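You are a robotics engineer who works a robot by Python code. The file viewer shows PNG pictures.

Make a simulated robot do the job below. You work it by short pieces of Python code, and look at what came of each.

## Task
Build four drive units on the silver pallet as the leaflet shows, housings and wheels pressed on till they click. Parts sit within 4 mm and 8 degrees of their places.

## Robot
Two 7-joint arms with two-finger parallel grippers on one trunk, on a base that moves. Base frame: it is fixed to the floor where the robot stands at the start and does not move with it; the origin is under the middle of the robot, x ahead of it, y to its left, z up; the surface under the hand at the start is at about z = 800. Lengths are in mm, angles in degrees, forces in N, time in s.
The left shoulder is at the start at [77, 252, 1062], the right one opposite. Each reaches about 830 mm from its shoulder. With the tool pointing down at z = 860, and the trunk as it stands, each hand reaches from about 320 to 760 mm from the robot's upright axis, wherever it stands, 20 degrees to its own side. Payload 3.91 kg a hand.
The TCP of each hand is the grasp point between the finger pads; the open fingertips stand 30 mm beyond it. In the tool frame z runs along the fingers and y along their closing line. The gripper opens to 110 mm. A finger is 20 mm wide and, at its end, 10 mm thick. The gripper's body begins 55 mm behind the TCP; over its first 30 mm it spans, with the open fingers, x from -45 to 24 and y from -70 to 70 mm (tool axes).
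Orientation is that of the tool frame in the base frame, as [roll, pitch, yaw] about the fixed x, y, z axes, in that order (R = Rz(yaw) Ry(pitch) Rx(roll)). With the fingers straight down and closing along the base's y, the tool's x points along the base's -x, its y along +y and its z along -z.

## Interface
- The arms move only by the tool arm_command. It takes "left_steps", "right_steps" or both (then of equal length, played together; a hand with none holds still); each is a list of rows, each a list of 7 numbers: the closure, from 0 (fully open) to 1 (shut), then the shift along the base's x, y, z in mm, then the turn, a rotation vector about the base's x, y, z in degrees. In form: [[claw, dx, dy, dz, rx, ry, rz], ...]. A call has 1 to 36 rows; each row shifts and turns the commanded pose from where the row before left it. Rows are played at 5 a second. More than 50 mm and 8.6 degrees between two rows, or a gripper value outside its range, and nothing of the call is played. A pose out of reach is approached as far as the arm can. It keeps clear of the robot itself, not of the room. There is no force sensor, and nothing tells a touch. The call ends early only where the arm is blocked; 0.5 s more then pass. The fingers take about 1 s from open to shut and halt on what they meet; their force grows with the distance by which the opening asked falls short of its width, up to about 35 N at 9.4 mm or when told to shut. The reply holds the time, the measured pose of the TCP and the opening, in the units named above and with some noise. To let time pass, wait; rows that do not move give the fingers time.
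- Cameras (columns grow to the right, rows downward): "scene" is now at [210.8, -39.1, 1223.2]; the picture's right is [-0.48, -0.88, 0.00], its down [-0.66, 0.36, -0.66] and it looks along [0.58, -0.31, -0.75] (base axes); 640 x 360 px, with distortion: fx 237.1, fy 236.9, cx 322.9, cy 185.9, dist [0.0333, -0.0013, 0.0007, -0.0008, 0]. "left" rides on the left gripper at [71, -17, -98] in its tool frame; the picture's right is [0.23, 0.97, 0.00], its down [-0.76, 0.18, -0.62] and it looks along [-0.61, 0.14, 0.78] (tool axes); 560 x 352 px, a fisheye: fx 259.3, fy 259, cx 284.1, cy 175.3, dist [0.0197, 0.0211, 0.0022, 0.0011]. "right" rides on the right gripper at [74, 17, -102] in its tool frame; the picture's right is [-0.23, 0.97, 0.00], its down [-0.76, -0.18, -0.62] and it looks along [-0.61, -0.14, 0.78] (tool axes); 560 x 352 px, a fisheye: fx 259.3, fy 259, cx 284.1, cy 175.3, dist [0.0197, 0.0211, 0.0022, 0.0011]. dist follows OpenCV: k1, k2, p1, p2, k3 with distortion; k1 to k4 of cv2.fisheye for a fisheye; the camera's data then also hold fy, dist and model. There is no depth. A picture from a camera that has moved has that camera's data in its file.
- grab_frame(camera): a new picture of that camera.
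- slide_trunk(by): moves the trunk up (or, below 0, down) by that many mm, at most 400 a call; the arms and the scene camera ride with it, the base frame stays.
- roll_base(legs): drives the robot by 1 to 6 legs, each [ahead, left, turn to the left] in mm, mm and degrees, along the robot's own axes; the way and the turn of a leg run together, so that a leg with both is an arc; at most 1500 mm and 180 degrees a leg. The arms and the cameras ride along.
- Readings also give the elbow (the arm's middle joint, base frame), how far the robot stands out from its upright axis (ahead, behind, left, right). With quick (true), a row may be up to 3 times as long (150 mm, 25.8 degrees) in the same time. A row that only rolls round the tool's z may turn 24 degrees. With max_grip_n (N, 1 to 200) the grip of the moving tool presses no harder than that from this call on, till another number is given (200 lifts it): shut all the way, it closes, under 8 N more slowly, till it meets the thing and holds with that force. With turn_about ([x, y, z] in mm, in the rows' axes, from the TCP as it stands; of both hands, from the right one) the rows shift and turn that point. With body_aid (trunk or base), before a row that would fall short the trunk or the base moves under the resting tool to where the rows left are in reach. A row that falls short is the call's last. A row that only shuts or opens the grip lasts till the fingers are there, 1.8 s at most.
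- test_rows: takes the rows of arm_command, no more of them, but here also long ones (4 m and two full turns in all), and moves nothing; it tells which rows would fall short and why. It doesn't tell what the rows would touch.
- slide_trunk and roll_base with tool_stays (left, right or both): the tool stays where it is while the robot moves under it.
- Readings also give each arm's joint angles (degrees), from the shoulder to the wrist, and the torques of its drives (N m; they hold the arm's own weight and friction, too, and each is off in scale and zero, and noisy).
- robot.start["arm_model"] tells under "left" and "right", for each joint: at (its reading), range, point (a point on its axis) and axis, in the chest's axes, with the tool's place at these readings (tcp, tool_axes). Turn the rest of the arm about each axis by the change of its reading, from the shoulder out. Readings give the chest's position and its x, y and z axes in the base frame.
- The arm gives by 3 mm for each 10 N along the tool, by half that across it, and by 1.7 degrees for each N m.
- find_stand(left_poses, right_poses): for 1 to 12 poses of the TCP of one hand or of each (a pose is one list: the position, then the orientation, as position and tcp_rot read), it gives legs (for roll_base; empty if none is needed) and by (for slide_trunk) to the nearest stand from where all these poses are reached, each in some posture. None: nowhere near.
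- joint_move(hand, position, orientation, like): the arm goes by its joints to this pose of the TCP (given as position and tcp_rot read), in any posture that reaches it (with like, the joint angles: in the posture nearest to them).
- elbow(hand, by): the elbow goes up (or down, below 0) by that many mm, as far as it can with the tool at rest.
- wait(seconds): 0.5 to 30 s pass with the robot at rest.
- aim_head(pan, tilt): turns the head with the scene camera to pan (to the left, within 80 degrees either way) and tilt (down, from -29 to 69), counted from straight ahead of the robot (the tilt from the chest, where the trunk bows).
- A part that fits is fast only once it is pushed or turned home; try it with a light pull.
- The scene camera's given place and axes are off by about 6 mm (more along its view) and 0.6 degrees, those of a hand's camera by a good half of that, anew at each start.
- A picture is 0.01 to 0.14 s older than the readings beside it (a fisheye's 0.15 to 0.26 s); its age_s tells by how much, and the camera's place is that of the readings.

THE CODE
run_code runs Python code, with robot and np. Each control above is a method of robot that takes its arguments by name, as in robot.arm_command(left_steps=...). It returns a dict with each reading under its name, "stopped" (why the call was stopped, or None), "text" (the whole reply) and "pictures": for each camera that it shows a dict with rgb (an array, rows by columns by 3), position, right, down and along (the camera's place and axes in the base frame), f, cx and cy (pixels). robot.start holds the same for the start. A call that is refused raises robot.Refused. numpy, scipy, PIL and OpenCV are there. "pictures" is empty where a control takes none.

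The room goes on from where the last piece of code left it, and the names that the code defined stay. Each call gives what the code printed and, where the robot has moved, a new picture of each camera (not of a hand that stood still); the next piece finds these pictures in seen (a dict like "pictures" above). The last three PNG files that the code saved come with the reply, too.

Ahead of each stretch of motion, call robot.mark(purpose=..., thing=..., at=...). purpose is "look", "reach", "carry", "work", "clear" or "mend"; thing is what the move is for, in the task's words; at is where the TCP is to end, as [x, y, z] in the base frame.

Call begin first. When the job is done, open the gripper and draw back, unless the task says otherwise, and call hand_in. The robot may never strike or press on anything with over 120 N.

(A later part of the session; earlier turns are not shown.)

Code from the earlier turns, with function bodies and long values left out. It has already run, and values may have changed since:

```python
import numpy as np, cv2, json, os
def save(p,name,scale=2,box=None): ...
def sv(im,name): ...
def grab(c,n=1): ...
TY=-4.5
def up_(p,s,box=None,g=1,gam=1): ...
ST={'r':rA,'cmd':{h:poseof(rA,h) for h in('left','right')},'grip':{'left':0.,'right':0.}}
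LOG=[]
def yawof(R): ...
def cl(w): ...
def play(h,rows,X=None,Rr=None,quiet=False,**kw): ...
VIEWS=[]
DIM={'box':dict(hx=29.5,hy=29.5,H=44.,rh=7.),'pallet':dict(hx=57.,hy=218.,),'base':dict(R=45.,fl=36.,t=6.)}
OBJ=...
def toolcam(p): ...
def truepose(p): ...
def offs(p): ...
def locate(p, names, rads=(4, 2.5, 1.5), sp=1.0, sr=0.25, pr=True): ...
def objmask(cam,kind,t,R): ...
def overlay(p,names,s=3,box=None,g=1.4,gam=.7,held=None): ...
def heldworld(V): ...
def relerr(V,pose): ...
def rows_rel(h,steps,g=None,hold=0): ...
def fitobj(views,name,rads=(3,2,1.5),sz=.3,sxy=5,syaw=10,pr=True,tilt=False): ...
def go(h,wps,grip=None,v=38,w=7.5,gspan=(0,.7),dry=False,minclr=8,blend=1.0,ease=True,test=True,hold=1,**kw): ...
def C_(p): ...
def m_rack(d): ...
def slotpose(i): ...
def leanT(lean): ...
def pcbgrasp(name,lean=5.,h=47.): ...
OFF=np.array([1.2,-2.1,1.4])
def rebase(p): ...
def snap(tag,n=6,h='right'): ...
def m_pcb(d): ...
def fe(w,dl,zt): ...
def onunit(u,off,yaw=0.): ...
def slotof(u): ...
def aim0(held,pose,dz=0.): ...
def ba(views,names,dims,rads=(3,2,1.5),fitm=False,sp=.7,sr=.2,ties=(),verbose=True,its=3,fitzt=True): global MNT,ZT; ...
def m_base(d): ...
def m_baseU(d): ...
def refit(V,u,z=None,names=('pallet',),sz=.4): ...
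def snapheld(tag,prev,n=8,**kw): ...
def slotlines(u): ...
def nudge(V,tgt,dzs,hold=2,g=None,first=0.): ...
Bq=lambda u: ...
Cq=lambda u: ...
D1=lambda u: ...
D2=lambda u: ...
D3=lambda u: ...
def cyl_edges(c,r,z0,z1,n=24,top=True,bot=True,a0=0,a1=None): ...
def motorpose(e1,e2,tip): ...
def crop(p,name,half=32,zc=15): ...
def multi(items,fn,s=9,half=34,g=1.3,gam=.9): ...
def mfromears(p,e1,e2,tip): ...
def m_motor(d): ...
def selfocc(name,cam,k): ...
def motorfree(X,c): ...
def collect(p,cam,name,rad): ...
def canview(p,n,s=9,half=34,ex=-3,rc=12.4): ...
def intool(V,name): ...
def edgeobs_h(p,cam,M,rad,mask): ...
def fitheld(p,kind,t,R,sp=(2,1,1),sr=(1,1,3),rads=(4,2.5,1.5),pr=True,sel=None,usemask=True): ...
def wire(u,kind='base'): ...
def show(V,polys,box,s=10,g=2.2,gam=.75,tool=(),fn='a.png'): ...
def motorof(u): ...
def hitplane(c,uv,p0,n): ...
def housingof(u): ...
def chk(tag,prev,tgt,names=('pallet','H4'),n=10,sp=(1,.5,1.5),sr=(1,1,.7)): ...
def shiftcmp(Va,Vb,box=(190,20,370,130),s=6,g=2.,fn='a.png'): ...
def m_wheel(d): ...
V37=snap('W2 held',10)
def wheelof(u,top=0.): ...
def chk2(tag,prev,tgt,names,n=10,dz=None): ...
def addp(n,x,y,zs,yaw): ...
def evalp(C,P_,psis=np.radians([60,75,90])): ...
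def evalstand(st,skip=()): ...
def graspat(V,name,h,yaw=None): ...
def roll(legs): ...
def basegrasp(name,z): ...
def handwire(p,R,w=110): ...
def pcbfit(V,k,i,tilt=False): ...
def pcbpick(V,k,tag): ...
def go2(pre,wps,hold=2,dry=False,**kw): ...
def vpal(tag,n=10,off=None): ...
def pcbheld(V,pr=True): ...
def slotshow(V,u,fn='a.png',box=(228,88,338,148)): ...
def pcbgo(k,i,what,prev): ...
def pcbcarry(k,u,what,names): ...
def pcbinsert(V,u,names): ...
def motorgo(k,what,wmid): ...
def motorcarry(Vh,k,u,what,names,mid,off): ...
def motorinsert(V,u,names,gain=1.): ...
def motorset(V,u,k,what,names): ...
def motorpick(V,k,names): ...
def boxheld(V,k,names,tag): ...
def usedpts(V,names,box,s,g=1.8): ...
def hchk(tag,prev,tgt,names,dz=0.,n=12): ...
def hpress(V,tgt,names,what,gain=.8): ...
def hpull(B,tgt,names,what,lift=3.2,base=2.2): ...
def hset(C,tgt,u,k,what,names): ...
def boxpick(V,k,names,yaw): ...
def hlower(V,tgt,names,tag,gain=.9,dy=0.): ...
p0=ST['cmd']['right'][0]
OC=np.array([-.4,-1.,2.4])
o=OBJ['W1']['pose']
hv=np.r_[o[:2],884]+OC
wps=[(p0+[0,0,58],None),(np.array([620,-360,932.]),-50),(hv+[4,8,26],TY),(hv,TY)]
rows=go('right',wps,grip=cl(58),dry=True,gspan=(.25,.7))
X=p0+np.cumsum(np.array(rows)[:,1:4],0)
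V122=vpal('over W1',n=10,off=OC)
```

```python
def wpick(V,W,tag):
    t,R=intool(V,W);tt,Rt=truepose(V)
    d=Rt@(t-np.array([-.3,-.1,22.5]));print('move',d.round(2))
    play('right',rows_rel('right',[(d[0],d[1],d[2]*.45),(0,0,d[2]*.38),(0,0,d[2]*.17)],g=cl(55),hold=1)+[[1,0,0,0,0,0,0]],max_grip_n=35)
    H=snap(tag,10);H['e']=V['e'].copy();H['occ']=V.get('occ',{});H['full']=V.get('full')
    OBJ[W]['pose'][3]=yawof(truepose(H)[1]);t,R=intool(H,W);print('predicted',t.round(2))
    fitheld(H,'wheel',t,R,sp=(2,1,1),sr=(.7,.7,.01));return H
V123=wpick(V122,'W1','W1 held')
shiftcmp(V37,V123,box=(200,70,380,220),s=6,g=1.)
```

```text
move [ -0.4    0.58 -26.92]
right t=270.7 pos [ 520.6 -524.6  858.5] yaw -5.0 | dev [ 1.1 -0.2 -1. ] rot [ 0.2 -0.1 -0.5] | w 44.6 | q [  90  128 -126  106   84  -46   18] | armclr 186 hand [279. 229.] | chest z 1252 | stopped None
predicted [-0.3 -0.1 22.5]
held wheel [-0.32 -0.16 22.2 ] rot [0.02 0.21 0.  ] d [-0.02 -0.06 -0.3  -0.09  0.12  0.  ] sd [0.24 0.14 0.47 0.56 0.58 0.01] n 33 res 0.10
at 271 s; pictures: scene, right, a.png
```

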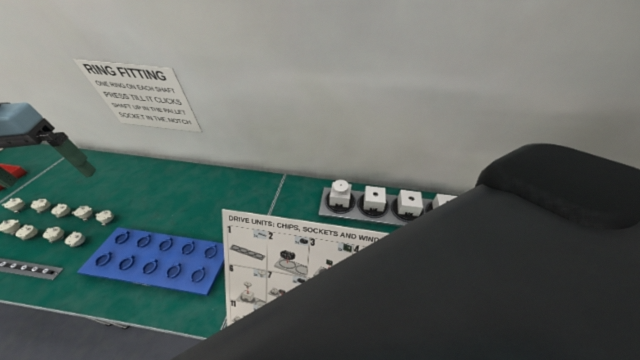

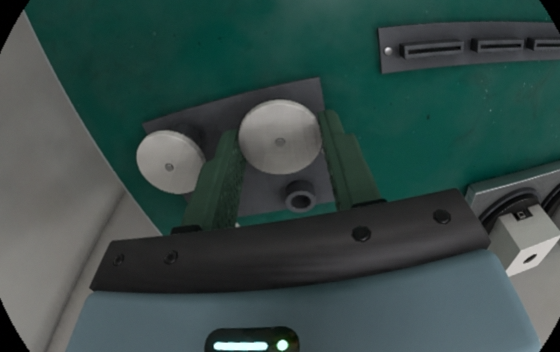

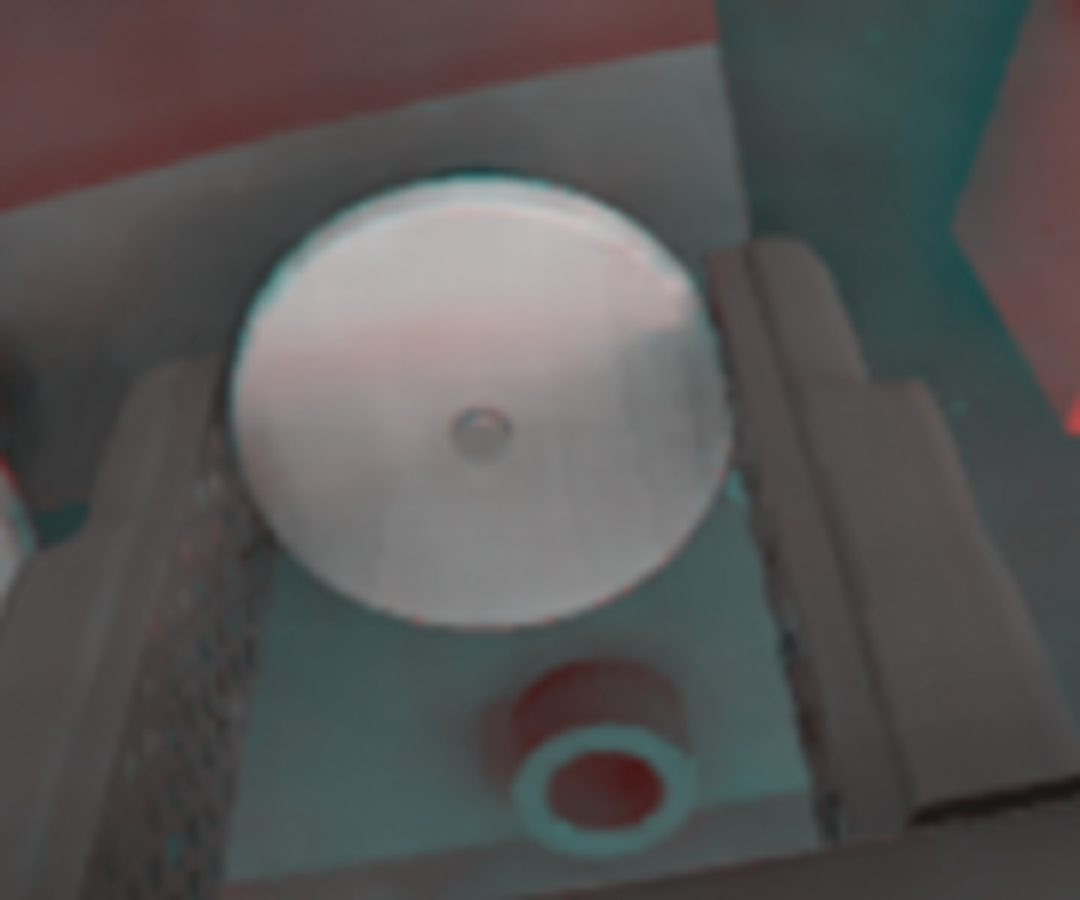

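```python
def wcarry(H,u,what,off,mid=None,dry=False):
    WP=wheelof(u);p,R=aim0(H['held'],WP,44.);p=p-OFF+off;p0=ST['cmd']['right'][0]
    dirn=(p-p0)[:2];dirn/=np.linalg.norm(dirn)
    wps=[(p0+[0,0,62],None),(np.r_[p[:2]-dirn*22,p[2]+12],R),(p,R)]
    if dry:
        rows=go('right',wps,dry=True);X=p0+np.cumsum(np.array(rows)[:,1:4],0);print(X.round(1));return
    robot.mark(purpose='carry',thing=what,at=[float(a) for a in p-[0,0,21]])
    go('right',wps,hold=2)
    V=vpal(what+' over '+u,n=12,off=off);V['held']=H['held'];V['hm']=objmask(toolcam(V),*V['held']);return V,WP
wcarry(V123,'UH2','second wheel',np.array([-.5,-1.5,2.3]),dry=True)
for V in VIEWS[-45:]:
    if 'e' in V: print(V['tag'],V['cmd'][0].round(1),round(yawof(V['cmd'][1])),offs(V)[0].round(1))
```

```text
rows 16 clear leaflet/wall [90. 71.] every row is in reach
[[ 519.5 -524.3  868.5]
 [ 520.2 -522.8  896.2]
 [ 526.8 -508.5  918.7]
 [ 541.1 -477.6  924.5]
 [ 556.9 -443.4  926.9]
 [ 572.7 -409.1  929.2]
 [ 588.5 -374.8  931.5]
 [ 604.4 -340.6  933.8]
 [ 620.2 -306.3  936.1]
 [ 636.  -272.   938.4]
 [ 651.8 -237.7  940.6]
 [ 667.7 -203.4  942.9]
 [ 683.5 -169.1  945.2]
 [ 698.9 -135.7  945.5]
 [ 710.5 -110.7  939.8]
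 [ 713.9 -103.3  936.3]]
M2 held [ 367.  -611.2  848.7] -82 [-0.5 -3.6  2.7]
M2 over U4 [ 694.2 -315.5  889.8] -3 [ 1.8 -1.5  2.4]
U4 motor in [ 694.7 -314.8  880.5] -3 [ 2.  -2.4  2.5]
U4 motor down [ 694.8 -315.2  874.2] -3 [ 1.9 -2.4  0.7]
U4 motor set [ 694.8 -315.2  874.2] -3 [ 1.7 -2.5  3.1]
M3 hover [ 307.3 -529.5  879. ] -101 [ 0.1 -2.8  2.7]
M3 held [ 307.3 -528.7  849.7] -101 [ 0.2 -3.4  1.7]
M3 over U3 [ 699.5 -209.3  891.7] -4 [ 2.5 -3.3  3. ]
U3 motor in [ 700.3 -210.   882.8] -4 [ 2.4 -3.4  2.9]
U3 motor down [ 700.2 -210.   876.2] -4 [ 2.  -3.4  1.5]
U3 motor set [ 700.2 -210.   876.2] -4 [ 1.9 -3.1  3.8]
M4 hover [ 588.9 -228.9  879.6] -109 [-0.4 -3.4  3.2]
M4 held [ 587.3 -230.   849.7] -109 [-0.6 -3.7  2.8]
M4 over U2 [ 709.7 -104.2  891.4] -4 [ 1.7 -2.7  3.1]
U2 motor in [ 709.  -104.1  882.6] -4 [ 1.4 -2.4  3.1]
U2 motor down [ 708.8 -103.9  876.2] -4 [ 1.2 -2.3  1.3]
U2 motor set [ 708.8 -103.9  876.2] -4 [ 1.1 -2.5  3.8]
H4 from above [742.  110.1 936. ] -25 [ 1.2 -2.1  1.4]
H4 from above [742.2 113.9 936. ] -24 [-0.8 -2.3  2.8]
H4 held [755.2 123.3 842.8] -24 [ 0.3 -3.   2.6]
H4 over U2 [ 714.9 -105.   917. ] 86 [-1.4  0.7  2. ]
H4 near [ 713.9 -102.6  881.1] 86 [-1.8 -0.1  2.2]
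second housing on pins [ 713.6 -103.   874.2] 86 [-1.9 -0.2  1.7]
second housing pressed [ 713.6 -103.   860. ] 86 [-1.6  0.2 -9. ]
second housing pull [ 713.6 -103.   874.4] 86 [-1.9  0.1  2.1]
second housing released [ 713.6 -103.   870.8] 86 [-1.4 -0.2  1.1]
H2 hover [ 719.5 -449.4  890.4] 96 [-2.6  0.3  1.7]
H2 held [ 718.5 -448.7  841.5] 97 [-2.2 -0.4  2.4]
H2 over U4 [ 700.4 -314.9  915.3] -3 [-0.4 -1.4  2.6]
H2 near [ 700.2 -315.8  880.7] -3 [-0.7 -0.2  1.8]
H2 near2 [ 699.8 -314.6  879.2] -3 [ 0.1 -0.9  1.8]
third housing on pins [ 700.2 -314.8  872.8] -3 [-0.4 -0.6  2.4]
third housing pressed [ 700.2 -314.8  859.8] -3 [-0.5 -0.9 -7.7]
third housing pull [ 700.2 -314.8  872.9] -3 [-0.5 -0.7  2.6]
third housing released [ 700.2 -314.8  869.8] -3 [-0.3 -1.2  2.3]
H1 hover [ 588.8 -437.6  888.2] 62 [-1.2  0.8  2.3]
H1 held [ 589.  -436.4  842.1] 62 [-1.6  1.   1.6]
H1 over U3 [ 706.  -210.1  915.5] -93 [-1.4 -1.9  1.7]
H1 near [ 706.1 -209.8  879.9] -94 [-1.4 -1.3  1.6]
fourth housing on pins [ 706.2 -209.4  872.6] -94 [-1.8 -1.7  1.4]
fourth housing pressed [ 706.2 -209.4  858.8] -94 [-2.2 -1.7 -8.8]
fourth housing pull [ 706.2 -209.4  872.4] -94 [-2.1 -1.7  2.4]
fourth housing released [ 706.2 -209.4  869.7] -94 [-1.5 -2.5  1.8]
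over W1 [ 519.9 -524.9  886.4] -5 [-0.5 -0.5  1.7]
W1 held [ 519.5 -524.4  859.5] -5 [-0.5 -0.5  1.7]
at 271 s; pictures: scene
```

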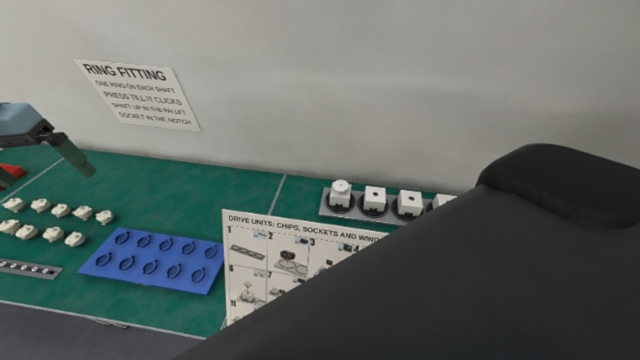

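```python
V124,WP2=wcarry(V123,'UH2','second wheel',np.array([-.5,-1.3,2.3]))
OBJ['W1old']=OBJ.pop('W1')
locate(V124,['pallet','UH1','UH2','UH3'],sp=3,sr=.3,rads=(5,3,2,1.5));relerr(V124,WP2)
sv(overlay(V124,['pallet','UH1','UH2','UH3','UW1'],s=3,box=(80,0,520,260),held=V124['held']),'a.png')
save(V124,'b.png',3,box=(80,0,520,260))
```

```text
right t=274.4 pos [ 715.4 -106.5  935.5] yaw -3.5 | dev [ 1.5 -3.4 -0.8] rot [ 0.3 -0.2 -0.3] | w 44.6 | q [ 90  68 -98 101  82 -73  73] | armclr 135 hand [146.  70.] | chest z 1252 | stopped None
second wheel over UH2 e [ 1.29 -2.07 -1.24  0.38 -0.21 -0.13] n 309 res 0.27 true [ 714.  -103.1  933.6] cmd-true [-0.1 -0.   2.6] [-0.38  0.26  0.18]
part - place: d [-0.25 -1.14 43.66] rot [ 0.42 -0.02 -0.18]
at 274 s; pictures: scene, right, a.png, b.png
```

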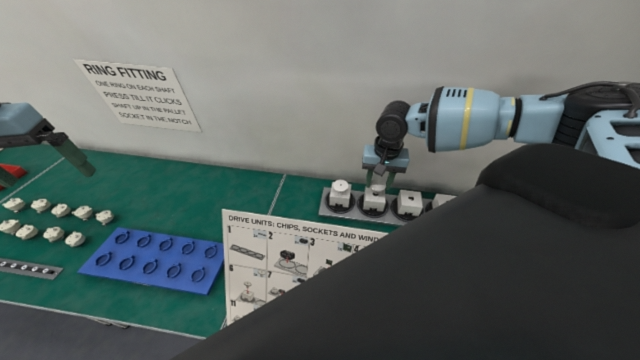

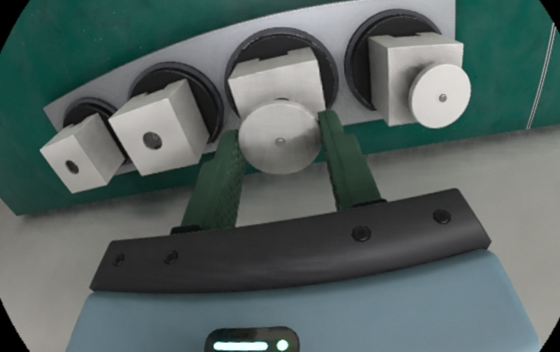

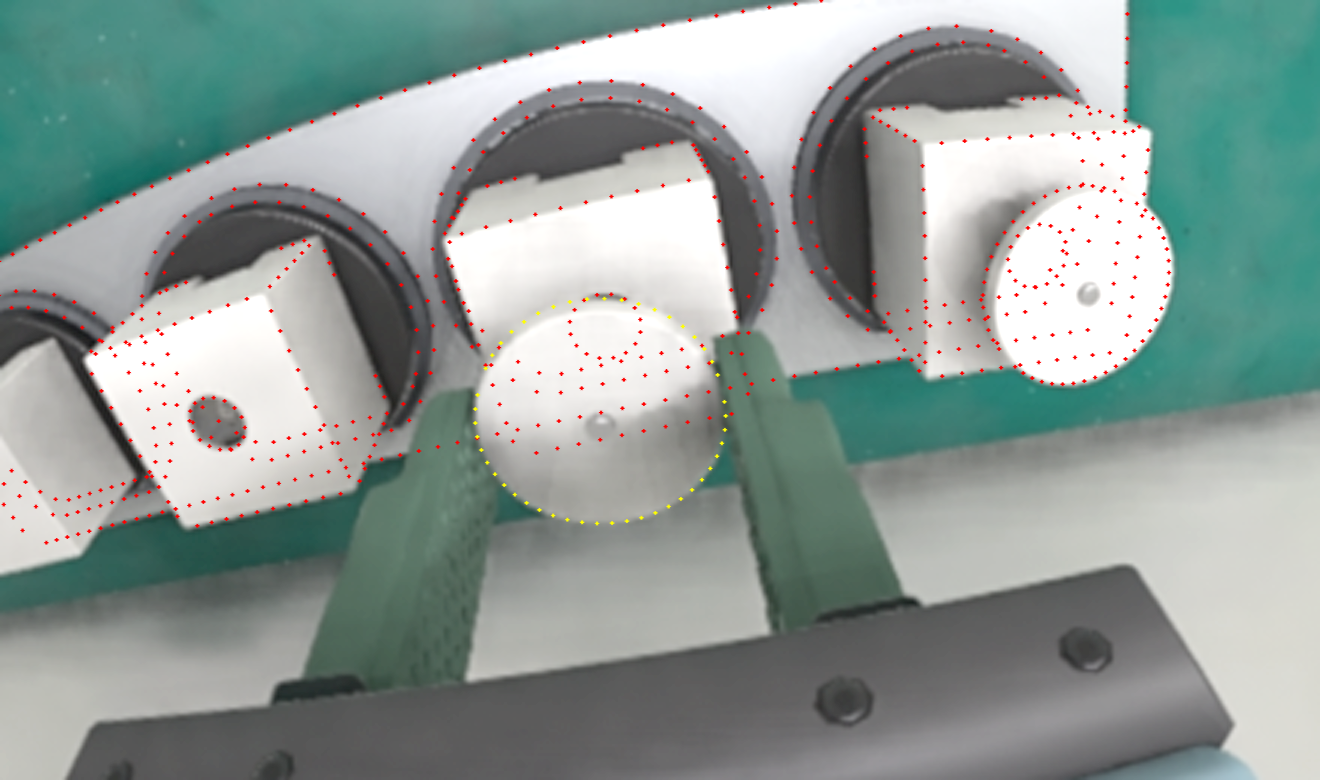

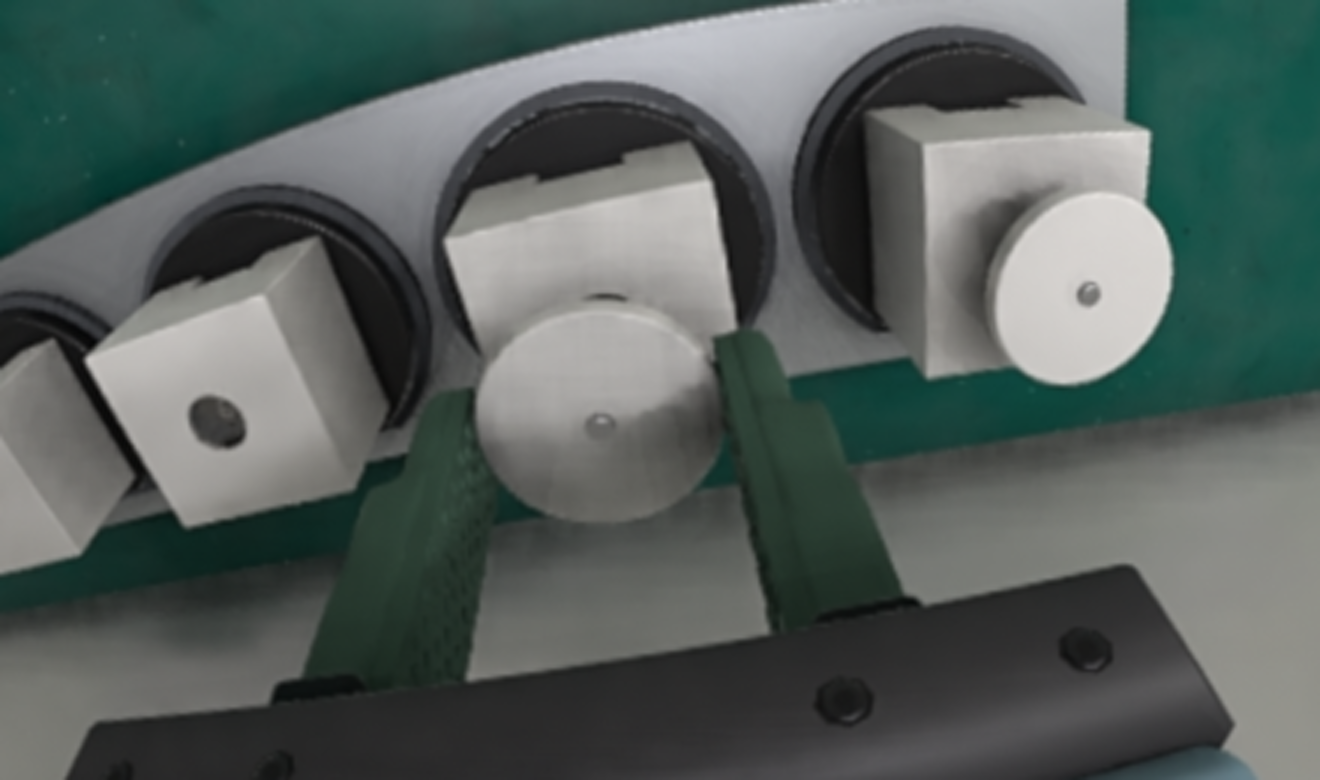

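```python
keep={k:OBJ[k]['pose'].copy() for k in ['UH1','UH2','UH3','UH4']}
locate(V124,['pallet'],sp=3,sr=.3,rads=(3,2,1.5))
for k in ['UH1','UH2','UH3','UH4']:
    fitobj([V124],k,sz=2,rads=(3,2,1.5,1.2))
new={k:OBJ[k]['pose'].copy() for k in keep}
for k in keep: OBJ[k]['pose']=keep[k].copy()
# joint fit: camera + all housings with common z
locate(V124,['pallet','UH1','UH3','UH4'],sp=3,sr=.3,rads=(3,2,1.5))
fitobj([V124],'UH2',sz=2,rads=(3,2,1.5,1.2));print(OBJ['UH2']['pose'])
OBJ['UH2']['pose']=keep['UH2'].copy();OBJ['UH2']['pose'][2]=824.3
fitobj([V124],'UH2',sz=.1,rads=(3,2,1.5,1.2))
WP2=wheelof('UH2');relerr(V124,WP2)
print(V124['held'][1],heldworld(V124)[1][:,2])
```

```text
second wheel over UH2 e [ 1.5  -1.69 -1.08  0.3  -0.09 -0.13] n 128 res 0.20 true [ 714.2 -102.7  933.8] cmd-true [-0.3 -0.4  2.5] [-0.3   0.14  0.18]
UH1 [721.73   4.2  824.57  -4.61] moved [-0.19  0.28  0.68 -0.01] tilt [0. 0.] n 60 res 0.24
UH2 [ 715.29 -101.74  824.69   -3.27] moved [ 0.6   0.24 -0.09 -0.06] tilt [0. 0.] n 40 res 0.20
UH3 [ 708.08 -207.36  824.65   -3.63] moved [-0.04  0.35  0.37  0.29] tilt [0. 0.] n 83 res 0.27
UH4 [ 701.66 -313.3   824.78   -3.8 ] moved [-0.01  0.72  0.49  0.03] tilt [0. 0.] n 84 res 0.22
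second wheel over UH2 e [ 1.4  -1.94 -1.23  0.32 -0.17 -0.15] n 354 res 0.25 true [ 714.1 -102.9  933.7] cmd-true [-0.2 -0.2  2.6] [-0.32  0.22  0.2 ]
UH2 [ 715.29 -101.97  824.51   -3.3 ] moved [ 0.6   0.01 -0.28 -0.09] tilt [0. 0.] n 40 res 0.19
[ 715.28577489 -101.97290536  824.50834299   -3.29805128]
UH2 [ 715.33 -101.99  824.3    -3.31] moved [ 0.64 -0.01  0.   -0.11] tilt [0. 0.] n 40 res 0.19
part - place: d [-0.8  -1.06 44.15] rot [ 0.35  0.01 -0.09]
[-0.32498888 -0.15843013 22.20338937] [-1.49935388e-04 -6.10068832e-03  9.99981379e-01]
at 274 s; pictures: none, as the robot has not moved
```

```python
LM=['pallet','UH1','UH2','UH3','UH4']
def wnudge(V,tgt,zto,gain=.9,hold=2,n=2):
    d,rv_=relerr(V,tgt);t,Rw=heldworld(V);b=t-Rw[:,2]*18   # mid-hub
    e=(b-tgt[:3])[:2]*gain;dz=zto-d[2]
    st=[(-e[0],-e[1],dz*(.35 if n==2 else .25))]+([(0,0,dz*.65)] if n==2 else [(0,0,dz*.4),(0,0,dz*.35)])
    return play('right',rows_rel('right',st,hold=hold))
def wchk(tag,prev,tgt,dz=None,n=10):
    V=snapheld(tag,prev,n)
    if dz is not None: V['e'][2]+=dz
    locate(V,LM,sp=3,sr=.3,rads=(5,3,2,1.5));d,_=relerr(V,tgt);t,Rw=heldworld(V);print('hub end off',((t-Rw[:,2]*36)-tgt[:3]).round(2));return V
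wnudge(V124,WP2,37.8)
V125=wchk('W1 near',V124,WP2)
save(V125,'a.png',4,box=(170,0,400,200))
```

```text
part - place: d [-0.8  -1.06 44.15] rot [ 0.35  0.01 -0.09]
right t=275.3 pos [ 715.8 -104.2  928.8] yaw -3.5 | dev [ 1.2 -1.9 -1.1] rot [ 0.3 -0.2 -0.3] | w 44.6 | q [ 89  68 -98 100  82 -72  73] | armclr 134 hand [146.  70.] | chest z 1252 | stopped None
W1 near e [ 1.4  -1.76 -1.01  0.33 -0.22 -0.08] n 394 res 0.25 true [ 714.8 -102.   927.5] cmd-true [-0.2 -0.3  2.4] [-0.33  0.27  0.13]
part - place: d [-7.000e-02 -2.000e-02  3.802e+01] rot [ 0.37 -0.04 -0.03]
hub end off [-0.03  0.21  2.02]
at 275 s; pictures: scene, right, a.png
```

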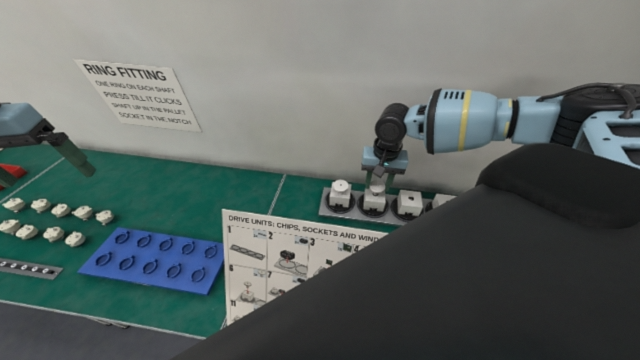

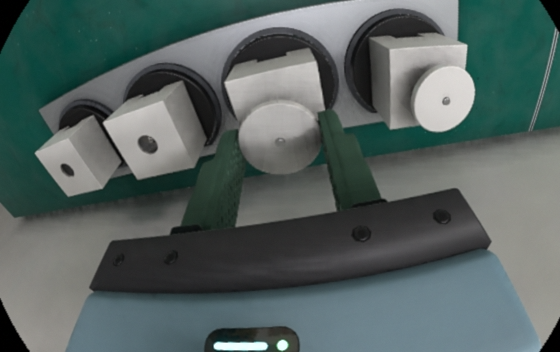

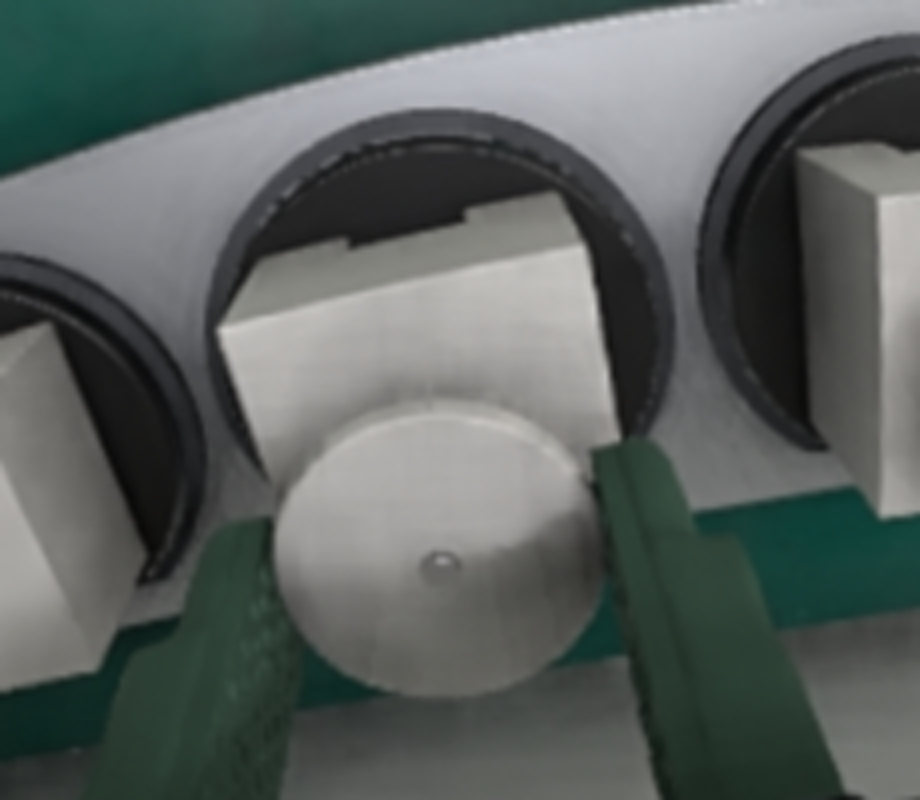

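```python
play('right',rows_rel('right',[(0,0,-5),(0,0,-4.5),(0,0,-3),(0,0,-2)],hold=1))
V126=wchk('W1 down',V125,WP2,dz=.3)
S126=grab('scene',8)
shiftcmp(V123,V126,box=(200,70,380,220),s=5,g=1.,fn='b.png')
save(V126,'a.png',4,box=(170,0,400,200))
```

```text
right t=276.4 pos [ 715.9 -104.   913.6] yaw -3.5 | dev [ 1.3 -1.7 -1.8] rot [ 0.3 -0.1 -0.3] | w 44.6 | q [ 87  67 -98  99  81 -71  73] | armclr 131 hand [149.  69.] | chest z 1252 | stopped None
W1 down e [ 0.62 -1.24  0.91  0.36 -0.23 -0.09] n 391 res 0.28 true [ 714.1 -101.4  914.9] cmd-true [ 0.6 -0.9  0.5] [-0.36  0.28  0.14]
part - place: d [-0.87  0.47 25.44] rot [ 0.4  -0.05 -0.04]
hub end off [ -0.79   0.76 -10.56]
at 276 s; pictures: scene, right, b.png, a.png
```

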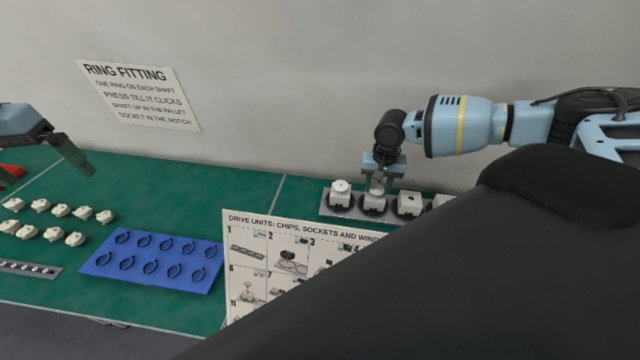

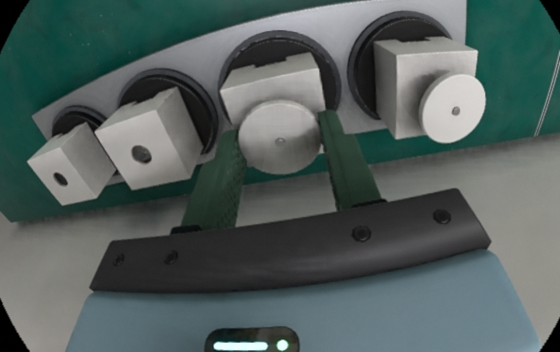

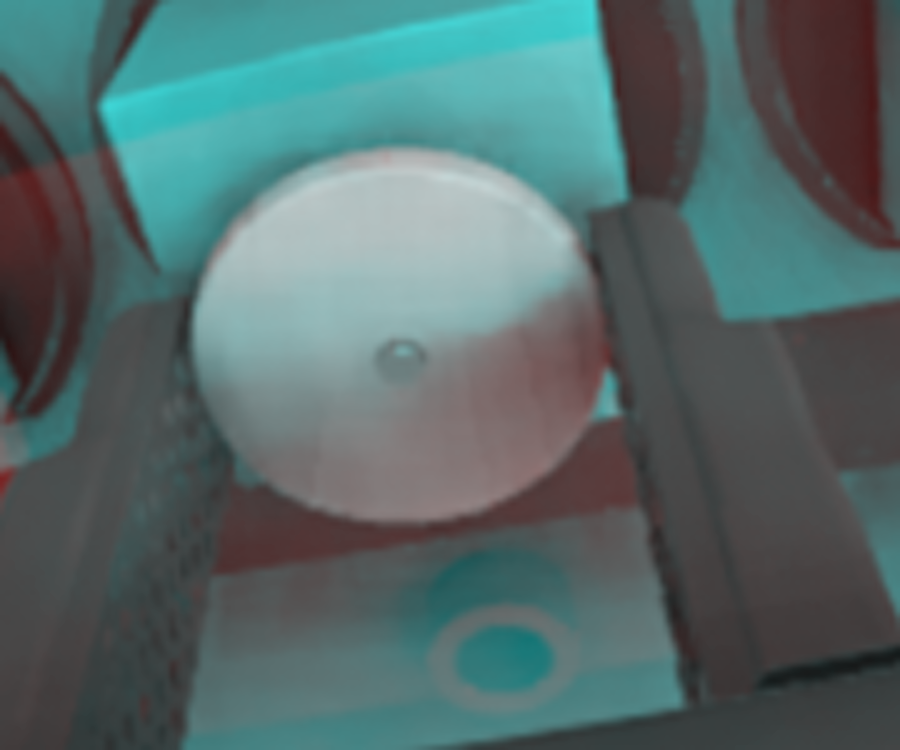

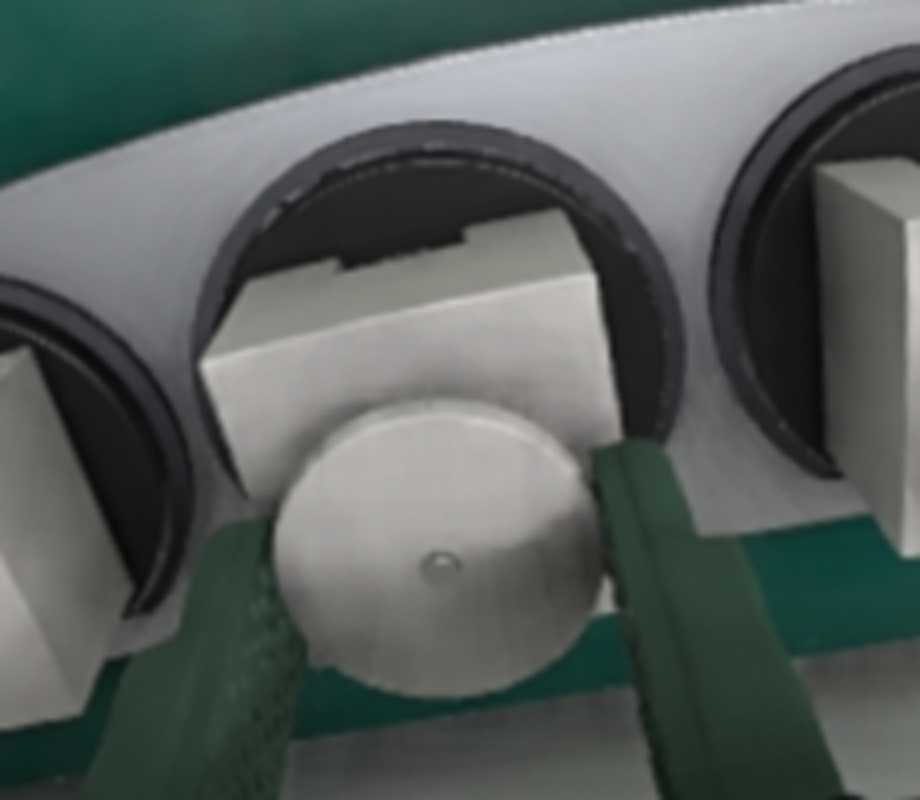

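```python
V127=wchk('W1 down again',V126,WP2,n=16)
locate(V127,['pallet'],sp=3,sr=.3,rads=(3,2,1.5));relerr(V127,WP2)
locate(V127,['UH1','UH2','UH3','UH4'],sp=3,sr=.3,rads=(3,2,1.5));relerr(V127,WP2)
locate(V127,LM,sp=3,sr=.3,rads=(3,2,1.5))
k0=OBJ['UW1']['pose'].copy()
for V in (V124,V125,V127):
    OBJ['UW1']['pose']=k0.copy();fitobj([V],'UW1',sz=3,sxy=.3,syaw=.01)
OBJ['UW1']['pose']=k0.copy()
kk=OBJ['UH2']['pose'].copy();fitobj([V127],'UH2',sz=.1);OBJ['UH2']['pose']=kk
for r in LOG[-3:]: print(r[3]['right_joint torques'] if 'right_joint torques' in r[3] else [k for k in r[3].keys()])
```

```text
W1 down again e [ 0.62 -1.24  0.9   0.36 -0.23 -0.09] n 391 res 0.27 true [ 714.1 -101.4  914.9] cmd-true [ 0.6 -0.9  0.5] [-0.36  0.28  0.14]
part - place: d [-0.86  0.47 25.44] rot [ 0.4  -0.05 -0.04]
hub end off [ -0.79   0.76 -10.56]
W1 down again e [ 0.77 -0.91  0.93  0.31 -0.13 -0.08] n 125 res 0.26 true [ 714.2 -101.1  915. ] cmd-true [ 0.4 -1.2  0.5] [-0.31  0.18  0.13]
part - place: d [-0.78  0.79 25.46] rot [ 0.35  0.05 -0.02]
W1 down again e [ 0.63 -1.26  0.71  0.3  -0.27 -0.1 ] n 266 res 0.26 true [ 714.1 -101.5  914.7] cmd-true [ 0.6 -0.8  0.7] [-0.3   0.32  0.15]
part - place: d [-0.84  0.43 25.24] rot [ 0.34 -0.1  -0.05]
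W1 down again e [ 0.62 -1.24  0.9   0.36 -0.23 -0.09] n 391 res 0.27 true [ 714.1 -101.4  914.9] cmd-true [ 0.6 -0.9  0.5] [-0.36  0.28  0.14]
UW1 [721.73   4.23 890.44  -4.6 ] moved [-0.19  0.31  0.85  0.  ] tilt [0. 0.] n 46 res 0.10
UW1 [721.68   4.22 890.37  -4.6 ] moved [-0.24  0.3   0.77  0.  ] tilt [0. 0.] n 42 res 0.09
UW1 [721.71   4.26 890.4   -4.6 ] moved [-0.21  0.34  0.8   0.  ] tilt [0. 0.] n 45 res 0.09
UH2 [ 715.29 -101.98  824.3    -3.26] moved [-0.03  0.01  0.    0.05] tilt [0. 0.] n 36 res 0.24
[12.03, 2.17, 7.27, -0.08, -0.09, 0.0, 0.01]
[12.68, 3.52, 7.21, -0.19, -0.02, 0.01, -0.01]
[12.48, 2.99, 7.09, -0.45, 0.06, -0.01, -0.06]
at 276 s; pictures: none, as the robot has not moved
```

```python
c=ST['cmd']['right'][0]
robot.mark(purpose='work',thing='second wheel',at=[714.5,-101.6,912.6])
play('right',rows_rel('right',[(-.4,.3,-2.5),(0,0,-2.5),(0,0,-2.5),(0,0,-2.3)],hold=2))
V128=wchk('W1 pressed',V127,WP2,dz=7.5,n=14)
S128=grab('scene',10)
shiftcmp(V127,V128,box=(190,20,370,200),s=5,g=1.,fn='b.png')
print(ST['r']['right_joint torques'])
```

```text
right t=277.7 pos [ 715.4 -102.2  914.1] yaw -3.5 | dev [ 1.2 -0.2  8.5] rot [ 0.1 -0.3 -0.3] | w 44.6 | q [  89   66 -100   99   82  -70   73] | armclr 131 hand [148.  71.] | chest z 1252 | stopped None
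W1 pressed e [ 1.48 -1.26  7.68  0.15 -0.25 -0.13] n 389 res 0.26 true [ 714.5 -101.2  911.9] cmd-true [-0.3 -0.8 -6.3] [-0.15  0.3   0.18]
part - place: d [-0.42  0.69 22.41] rot [ 0.19 -0.08 -0.07]
hub end off [ -0.32   0.83 -13.59]
[6.48, 0.95, 2.39, -0.81, 0.18, 0.86, -0.09]
at 278 s; pictures: scene, b.png
```

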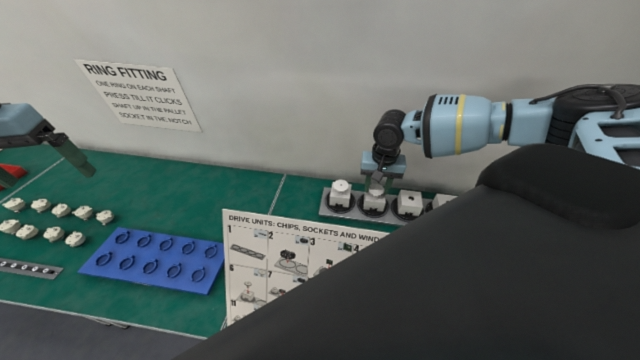

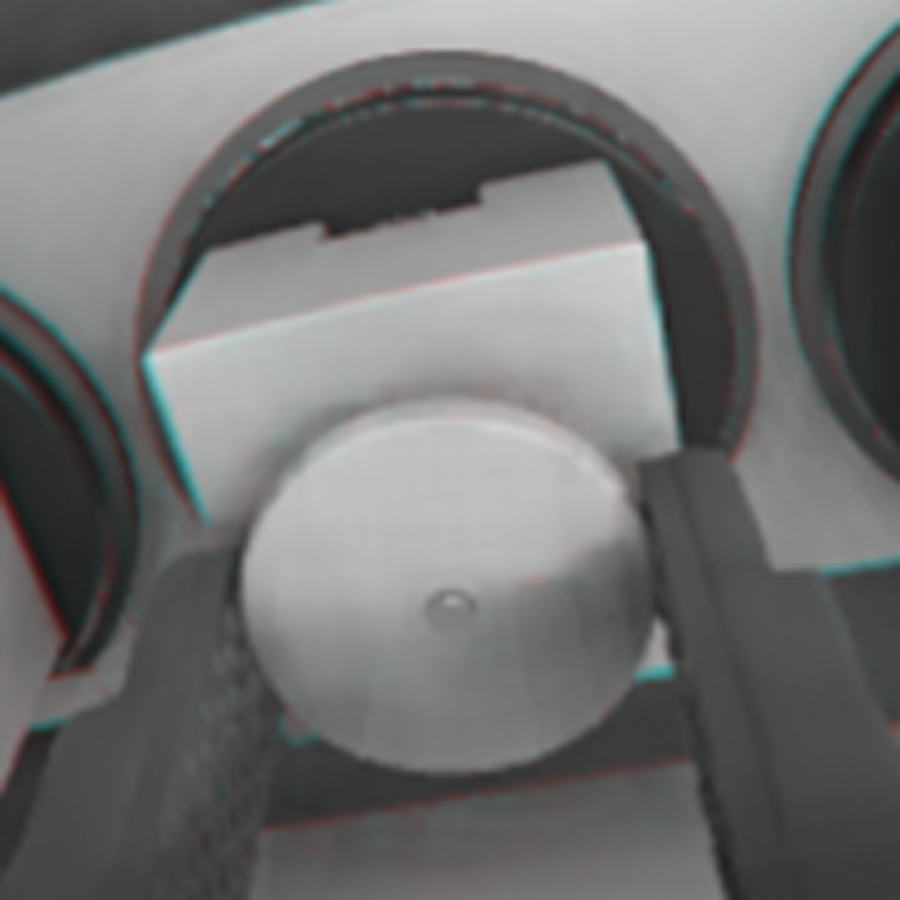

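```python
print(DIM['motor'])
robot.mark(purpose='work',thing='second wheel',at=[714.5,-101.4,915.5])
play('right',rows_rel('right',[(0,0,4.6),(0,0,4.4),(0,0,2.),(0,0,1.5)],hold=2))
V129=wchk('W1 pull',V128,WP2,dz=-9,n=16)
S129=grab('scene',16)
def side(Va,Vb,box,s=10,g=2.5,gam=.7): return np.hstack([up_(Va,s,box,g,gam),up_(Vb,s,box,g,gam)])
sv(side(V128,V129,(240,45,305,85)),'a.png')
sv(side(S128,S129,(352,180,400,222),s=14,g=1.6),'b.png')
```

```text
{'R': 17.67553950412611, 'H': 28.460509936053427, 'hc': 13.853419656425315, 'ey': 20.4911855579228, 'er': 3.5649394220469475, 'eh': 1.052011841842676, 'sl': 19.734987383566192, 'sw': 4.090105332322634, 'sz0': 1.6436027804556295, 'sz1': 8.052620358899217}
right t=279.0 pos [ 713.9 -103.7  917.2] yaw -3.5 | dev [-0.3 -1.7 -0.9] rot [ 0.3 -0.4 -0.3] | w 44.6 | q [  90   67 -100  100   82  -70   74] | armclr 131 hand [146.  73.] | chest z 1251 | stopped None
W1 pull e [ 0.49 -1.9  -0.73  0.35 -0.36 -0.07] n 390 res 0.27 true [ 713.5 -101.8  916. ] cmd-true [ 0.7 -0.2  2.1] [-0.35  0.41  0.12]
part - place: d [-1.32  0.07 26.5 ] rot [ 0.39 -0.18 -0.02]
hub end off [-1.19  0.39 -9.5 ]
at 279 s; pictures: scene, right, a.png, b.png
```

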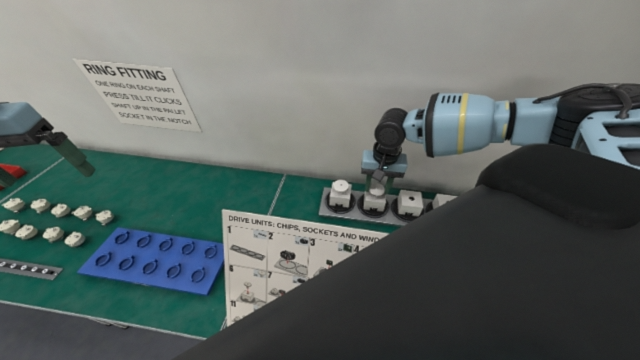

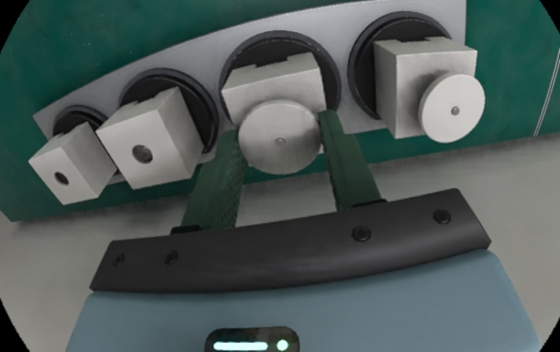

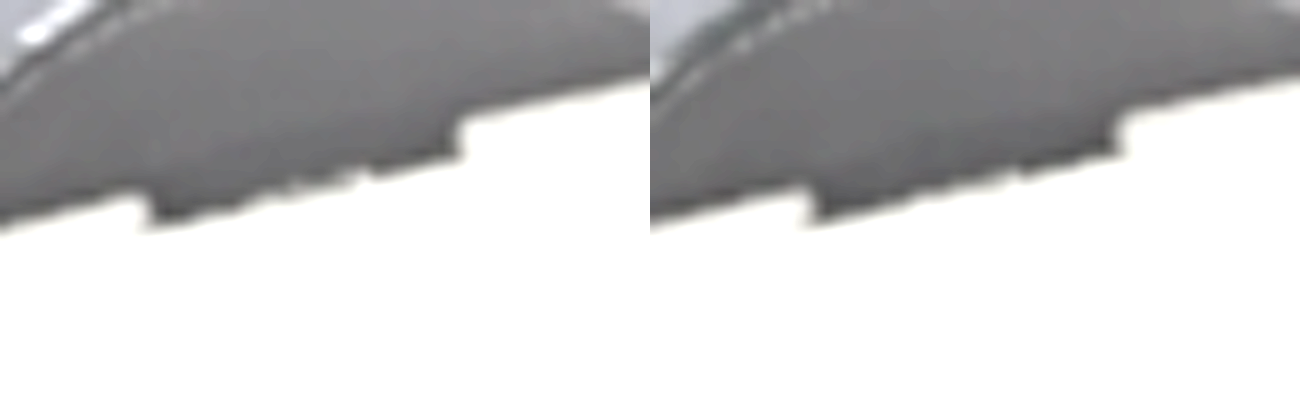

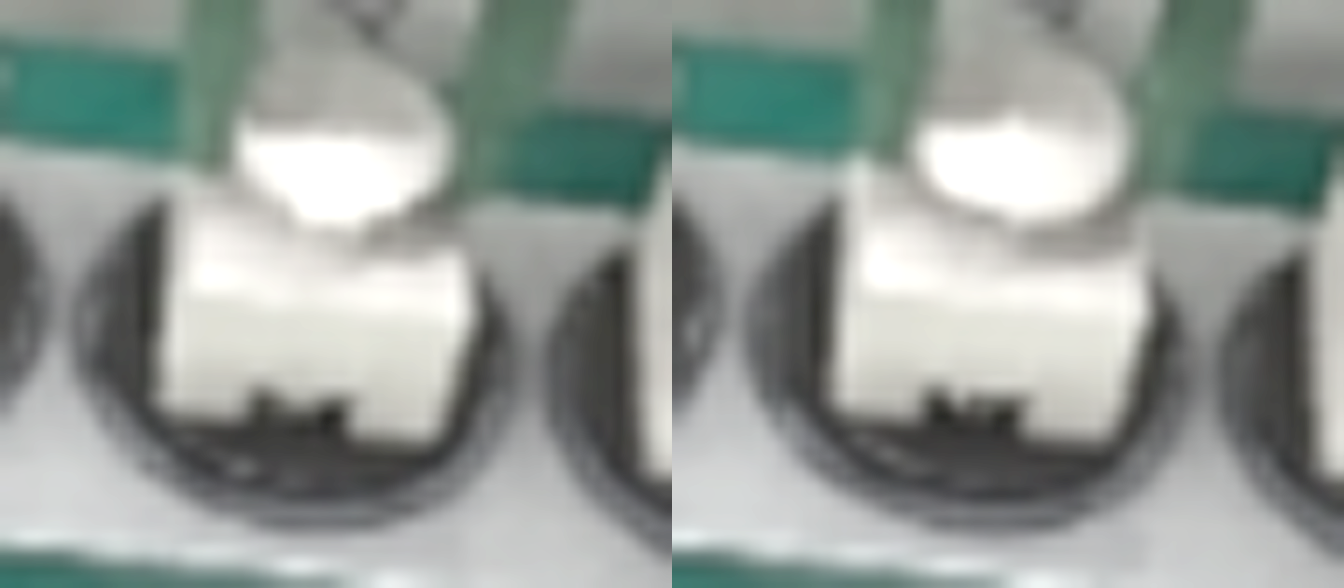

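```python
def stretch(p,box,s,lo,hi):
    a=p['rgb'][box[1]:box[3],box[0]:box[2]].astype(np.float32)
    a=cv2.resize(a,None,fx=s,fy=s,interpolation=cv2.INTER_CUBIC);return np.clip((a-lo)/(hi-lo)*255,0,255).astype(np.uint8)
box=(250,52,295,75)
sv(np.vstack([np.hstack([stretch(V,box,14,20,170) for V in (V127,V128)]),np.hstack([stretch(V,box,14,20,170) for V in (V129,V125)])]),'a.png')
box=(364,200,386,217)
d=S129['rgb'].astype(float)-S128['rgb'].astype(float);d0=S126['rgb'].astype(float)-S128['rgb'].astype(float)
sv(np.vstack([np.hstack([stretch(S,box,20,20,200) for S in (S126,S128,S129)]),np.hstack([stretch({'rgb':x},box,20,-50,50) for x in (d0,d*0,d)])]),'b.png')
print(S128['rgb'][205:213,368:380].mean(2).round(0));print(S129['rgb'][205:213,368:380].mean(2).round(0))
kk=OBJ['UH2']['pose'].copy();locate(V129,['pallet','UH1','UH3','UH4'],sp=3,sr=.3,rads=(3,2,1.5));fitobj([V129],'UH2',sz=2,tilt=True);OBJ['UH2']['pose']=kk
```

```text
[[123. 124. 126. 125. 124. 124. 125. 127. 128. 130. 129. 127.]
 [115. 117. 118. 116. 116. 115. 119. 122. 122. 126. 122. 121.]
 [108.  98.  83.  91. 107. 110. 112. 113. 114. 117. 116. 116.]
 [100.  77.  41.  47.  72.  87.  77.  62.  63.  88. 108. 112.]
 [ 75.  54.  25.  30.  39.  42.  36.  17.  35.  86. 104. 108.]
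 [ 32.  26.  19.  22.  22.  18.  19.  14.  33.  78.  89.  93.]
 [ 21.  20.  21.  22.  22.  21.  22.  20.  23.  41.  46.  51.]
 [ 29.  29.  24.  24.  24.  24.  24.  23.  22.  23.  23.  25.]]
[[123. 125. 128. 129. 126. 127. 127. 128. 129. 132. 131. 131.]
 [115. 117. 120. 120. 120. 120. 122. 123. 124. 128. 124. 124.]
 [107. 100.  82.  85. 109. 108. 114. 116. 115. 116. 115. 116.]
 [102.  81.  40.  41.  78.  56.  59.  58.  60.  80. 106. 110.]
 [ 78.  62.  24.  14.  33.  31.  34.  20.  30.  77. 103. 105.]
 [ 34.  31.  20.  17.  17.  19.  20.  15.  29.  69.  86.  92.]
 [ 22.  21.  20.  21.  20.  20.  20.  19.  22.  37.  45.  50.]
 [ 35.  27.  24.  23.  23.  23.  23.  23.  22.  22.  22.  24.]]
W1 pull e [ 0.61 -1.78 -0.73  0.32 -0.29 -0.09] n 358 res 0.27 true [ 713.7 -101.7  916. ] cmd-true [ 0.6 -0.3  2.1] [-0.32  0.34  0.14]
UH2 [ 714.91 -101.75  824.47   -3.53] moved [-0.42  0.24  0.16 -0.22] tilt [-0.08  0.84] n 36 res 0.17
at 279 s; pictures: a.png, b.png
```

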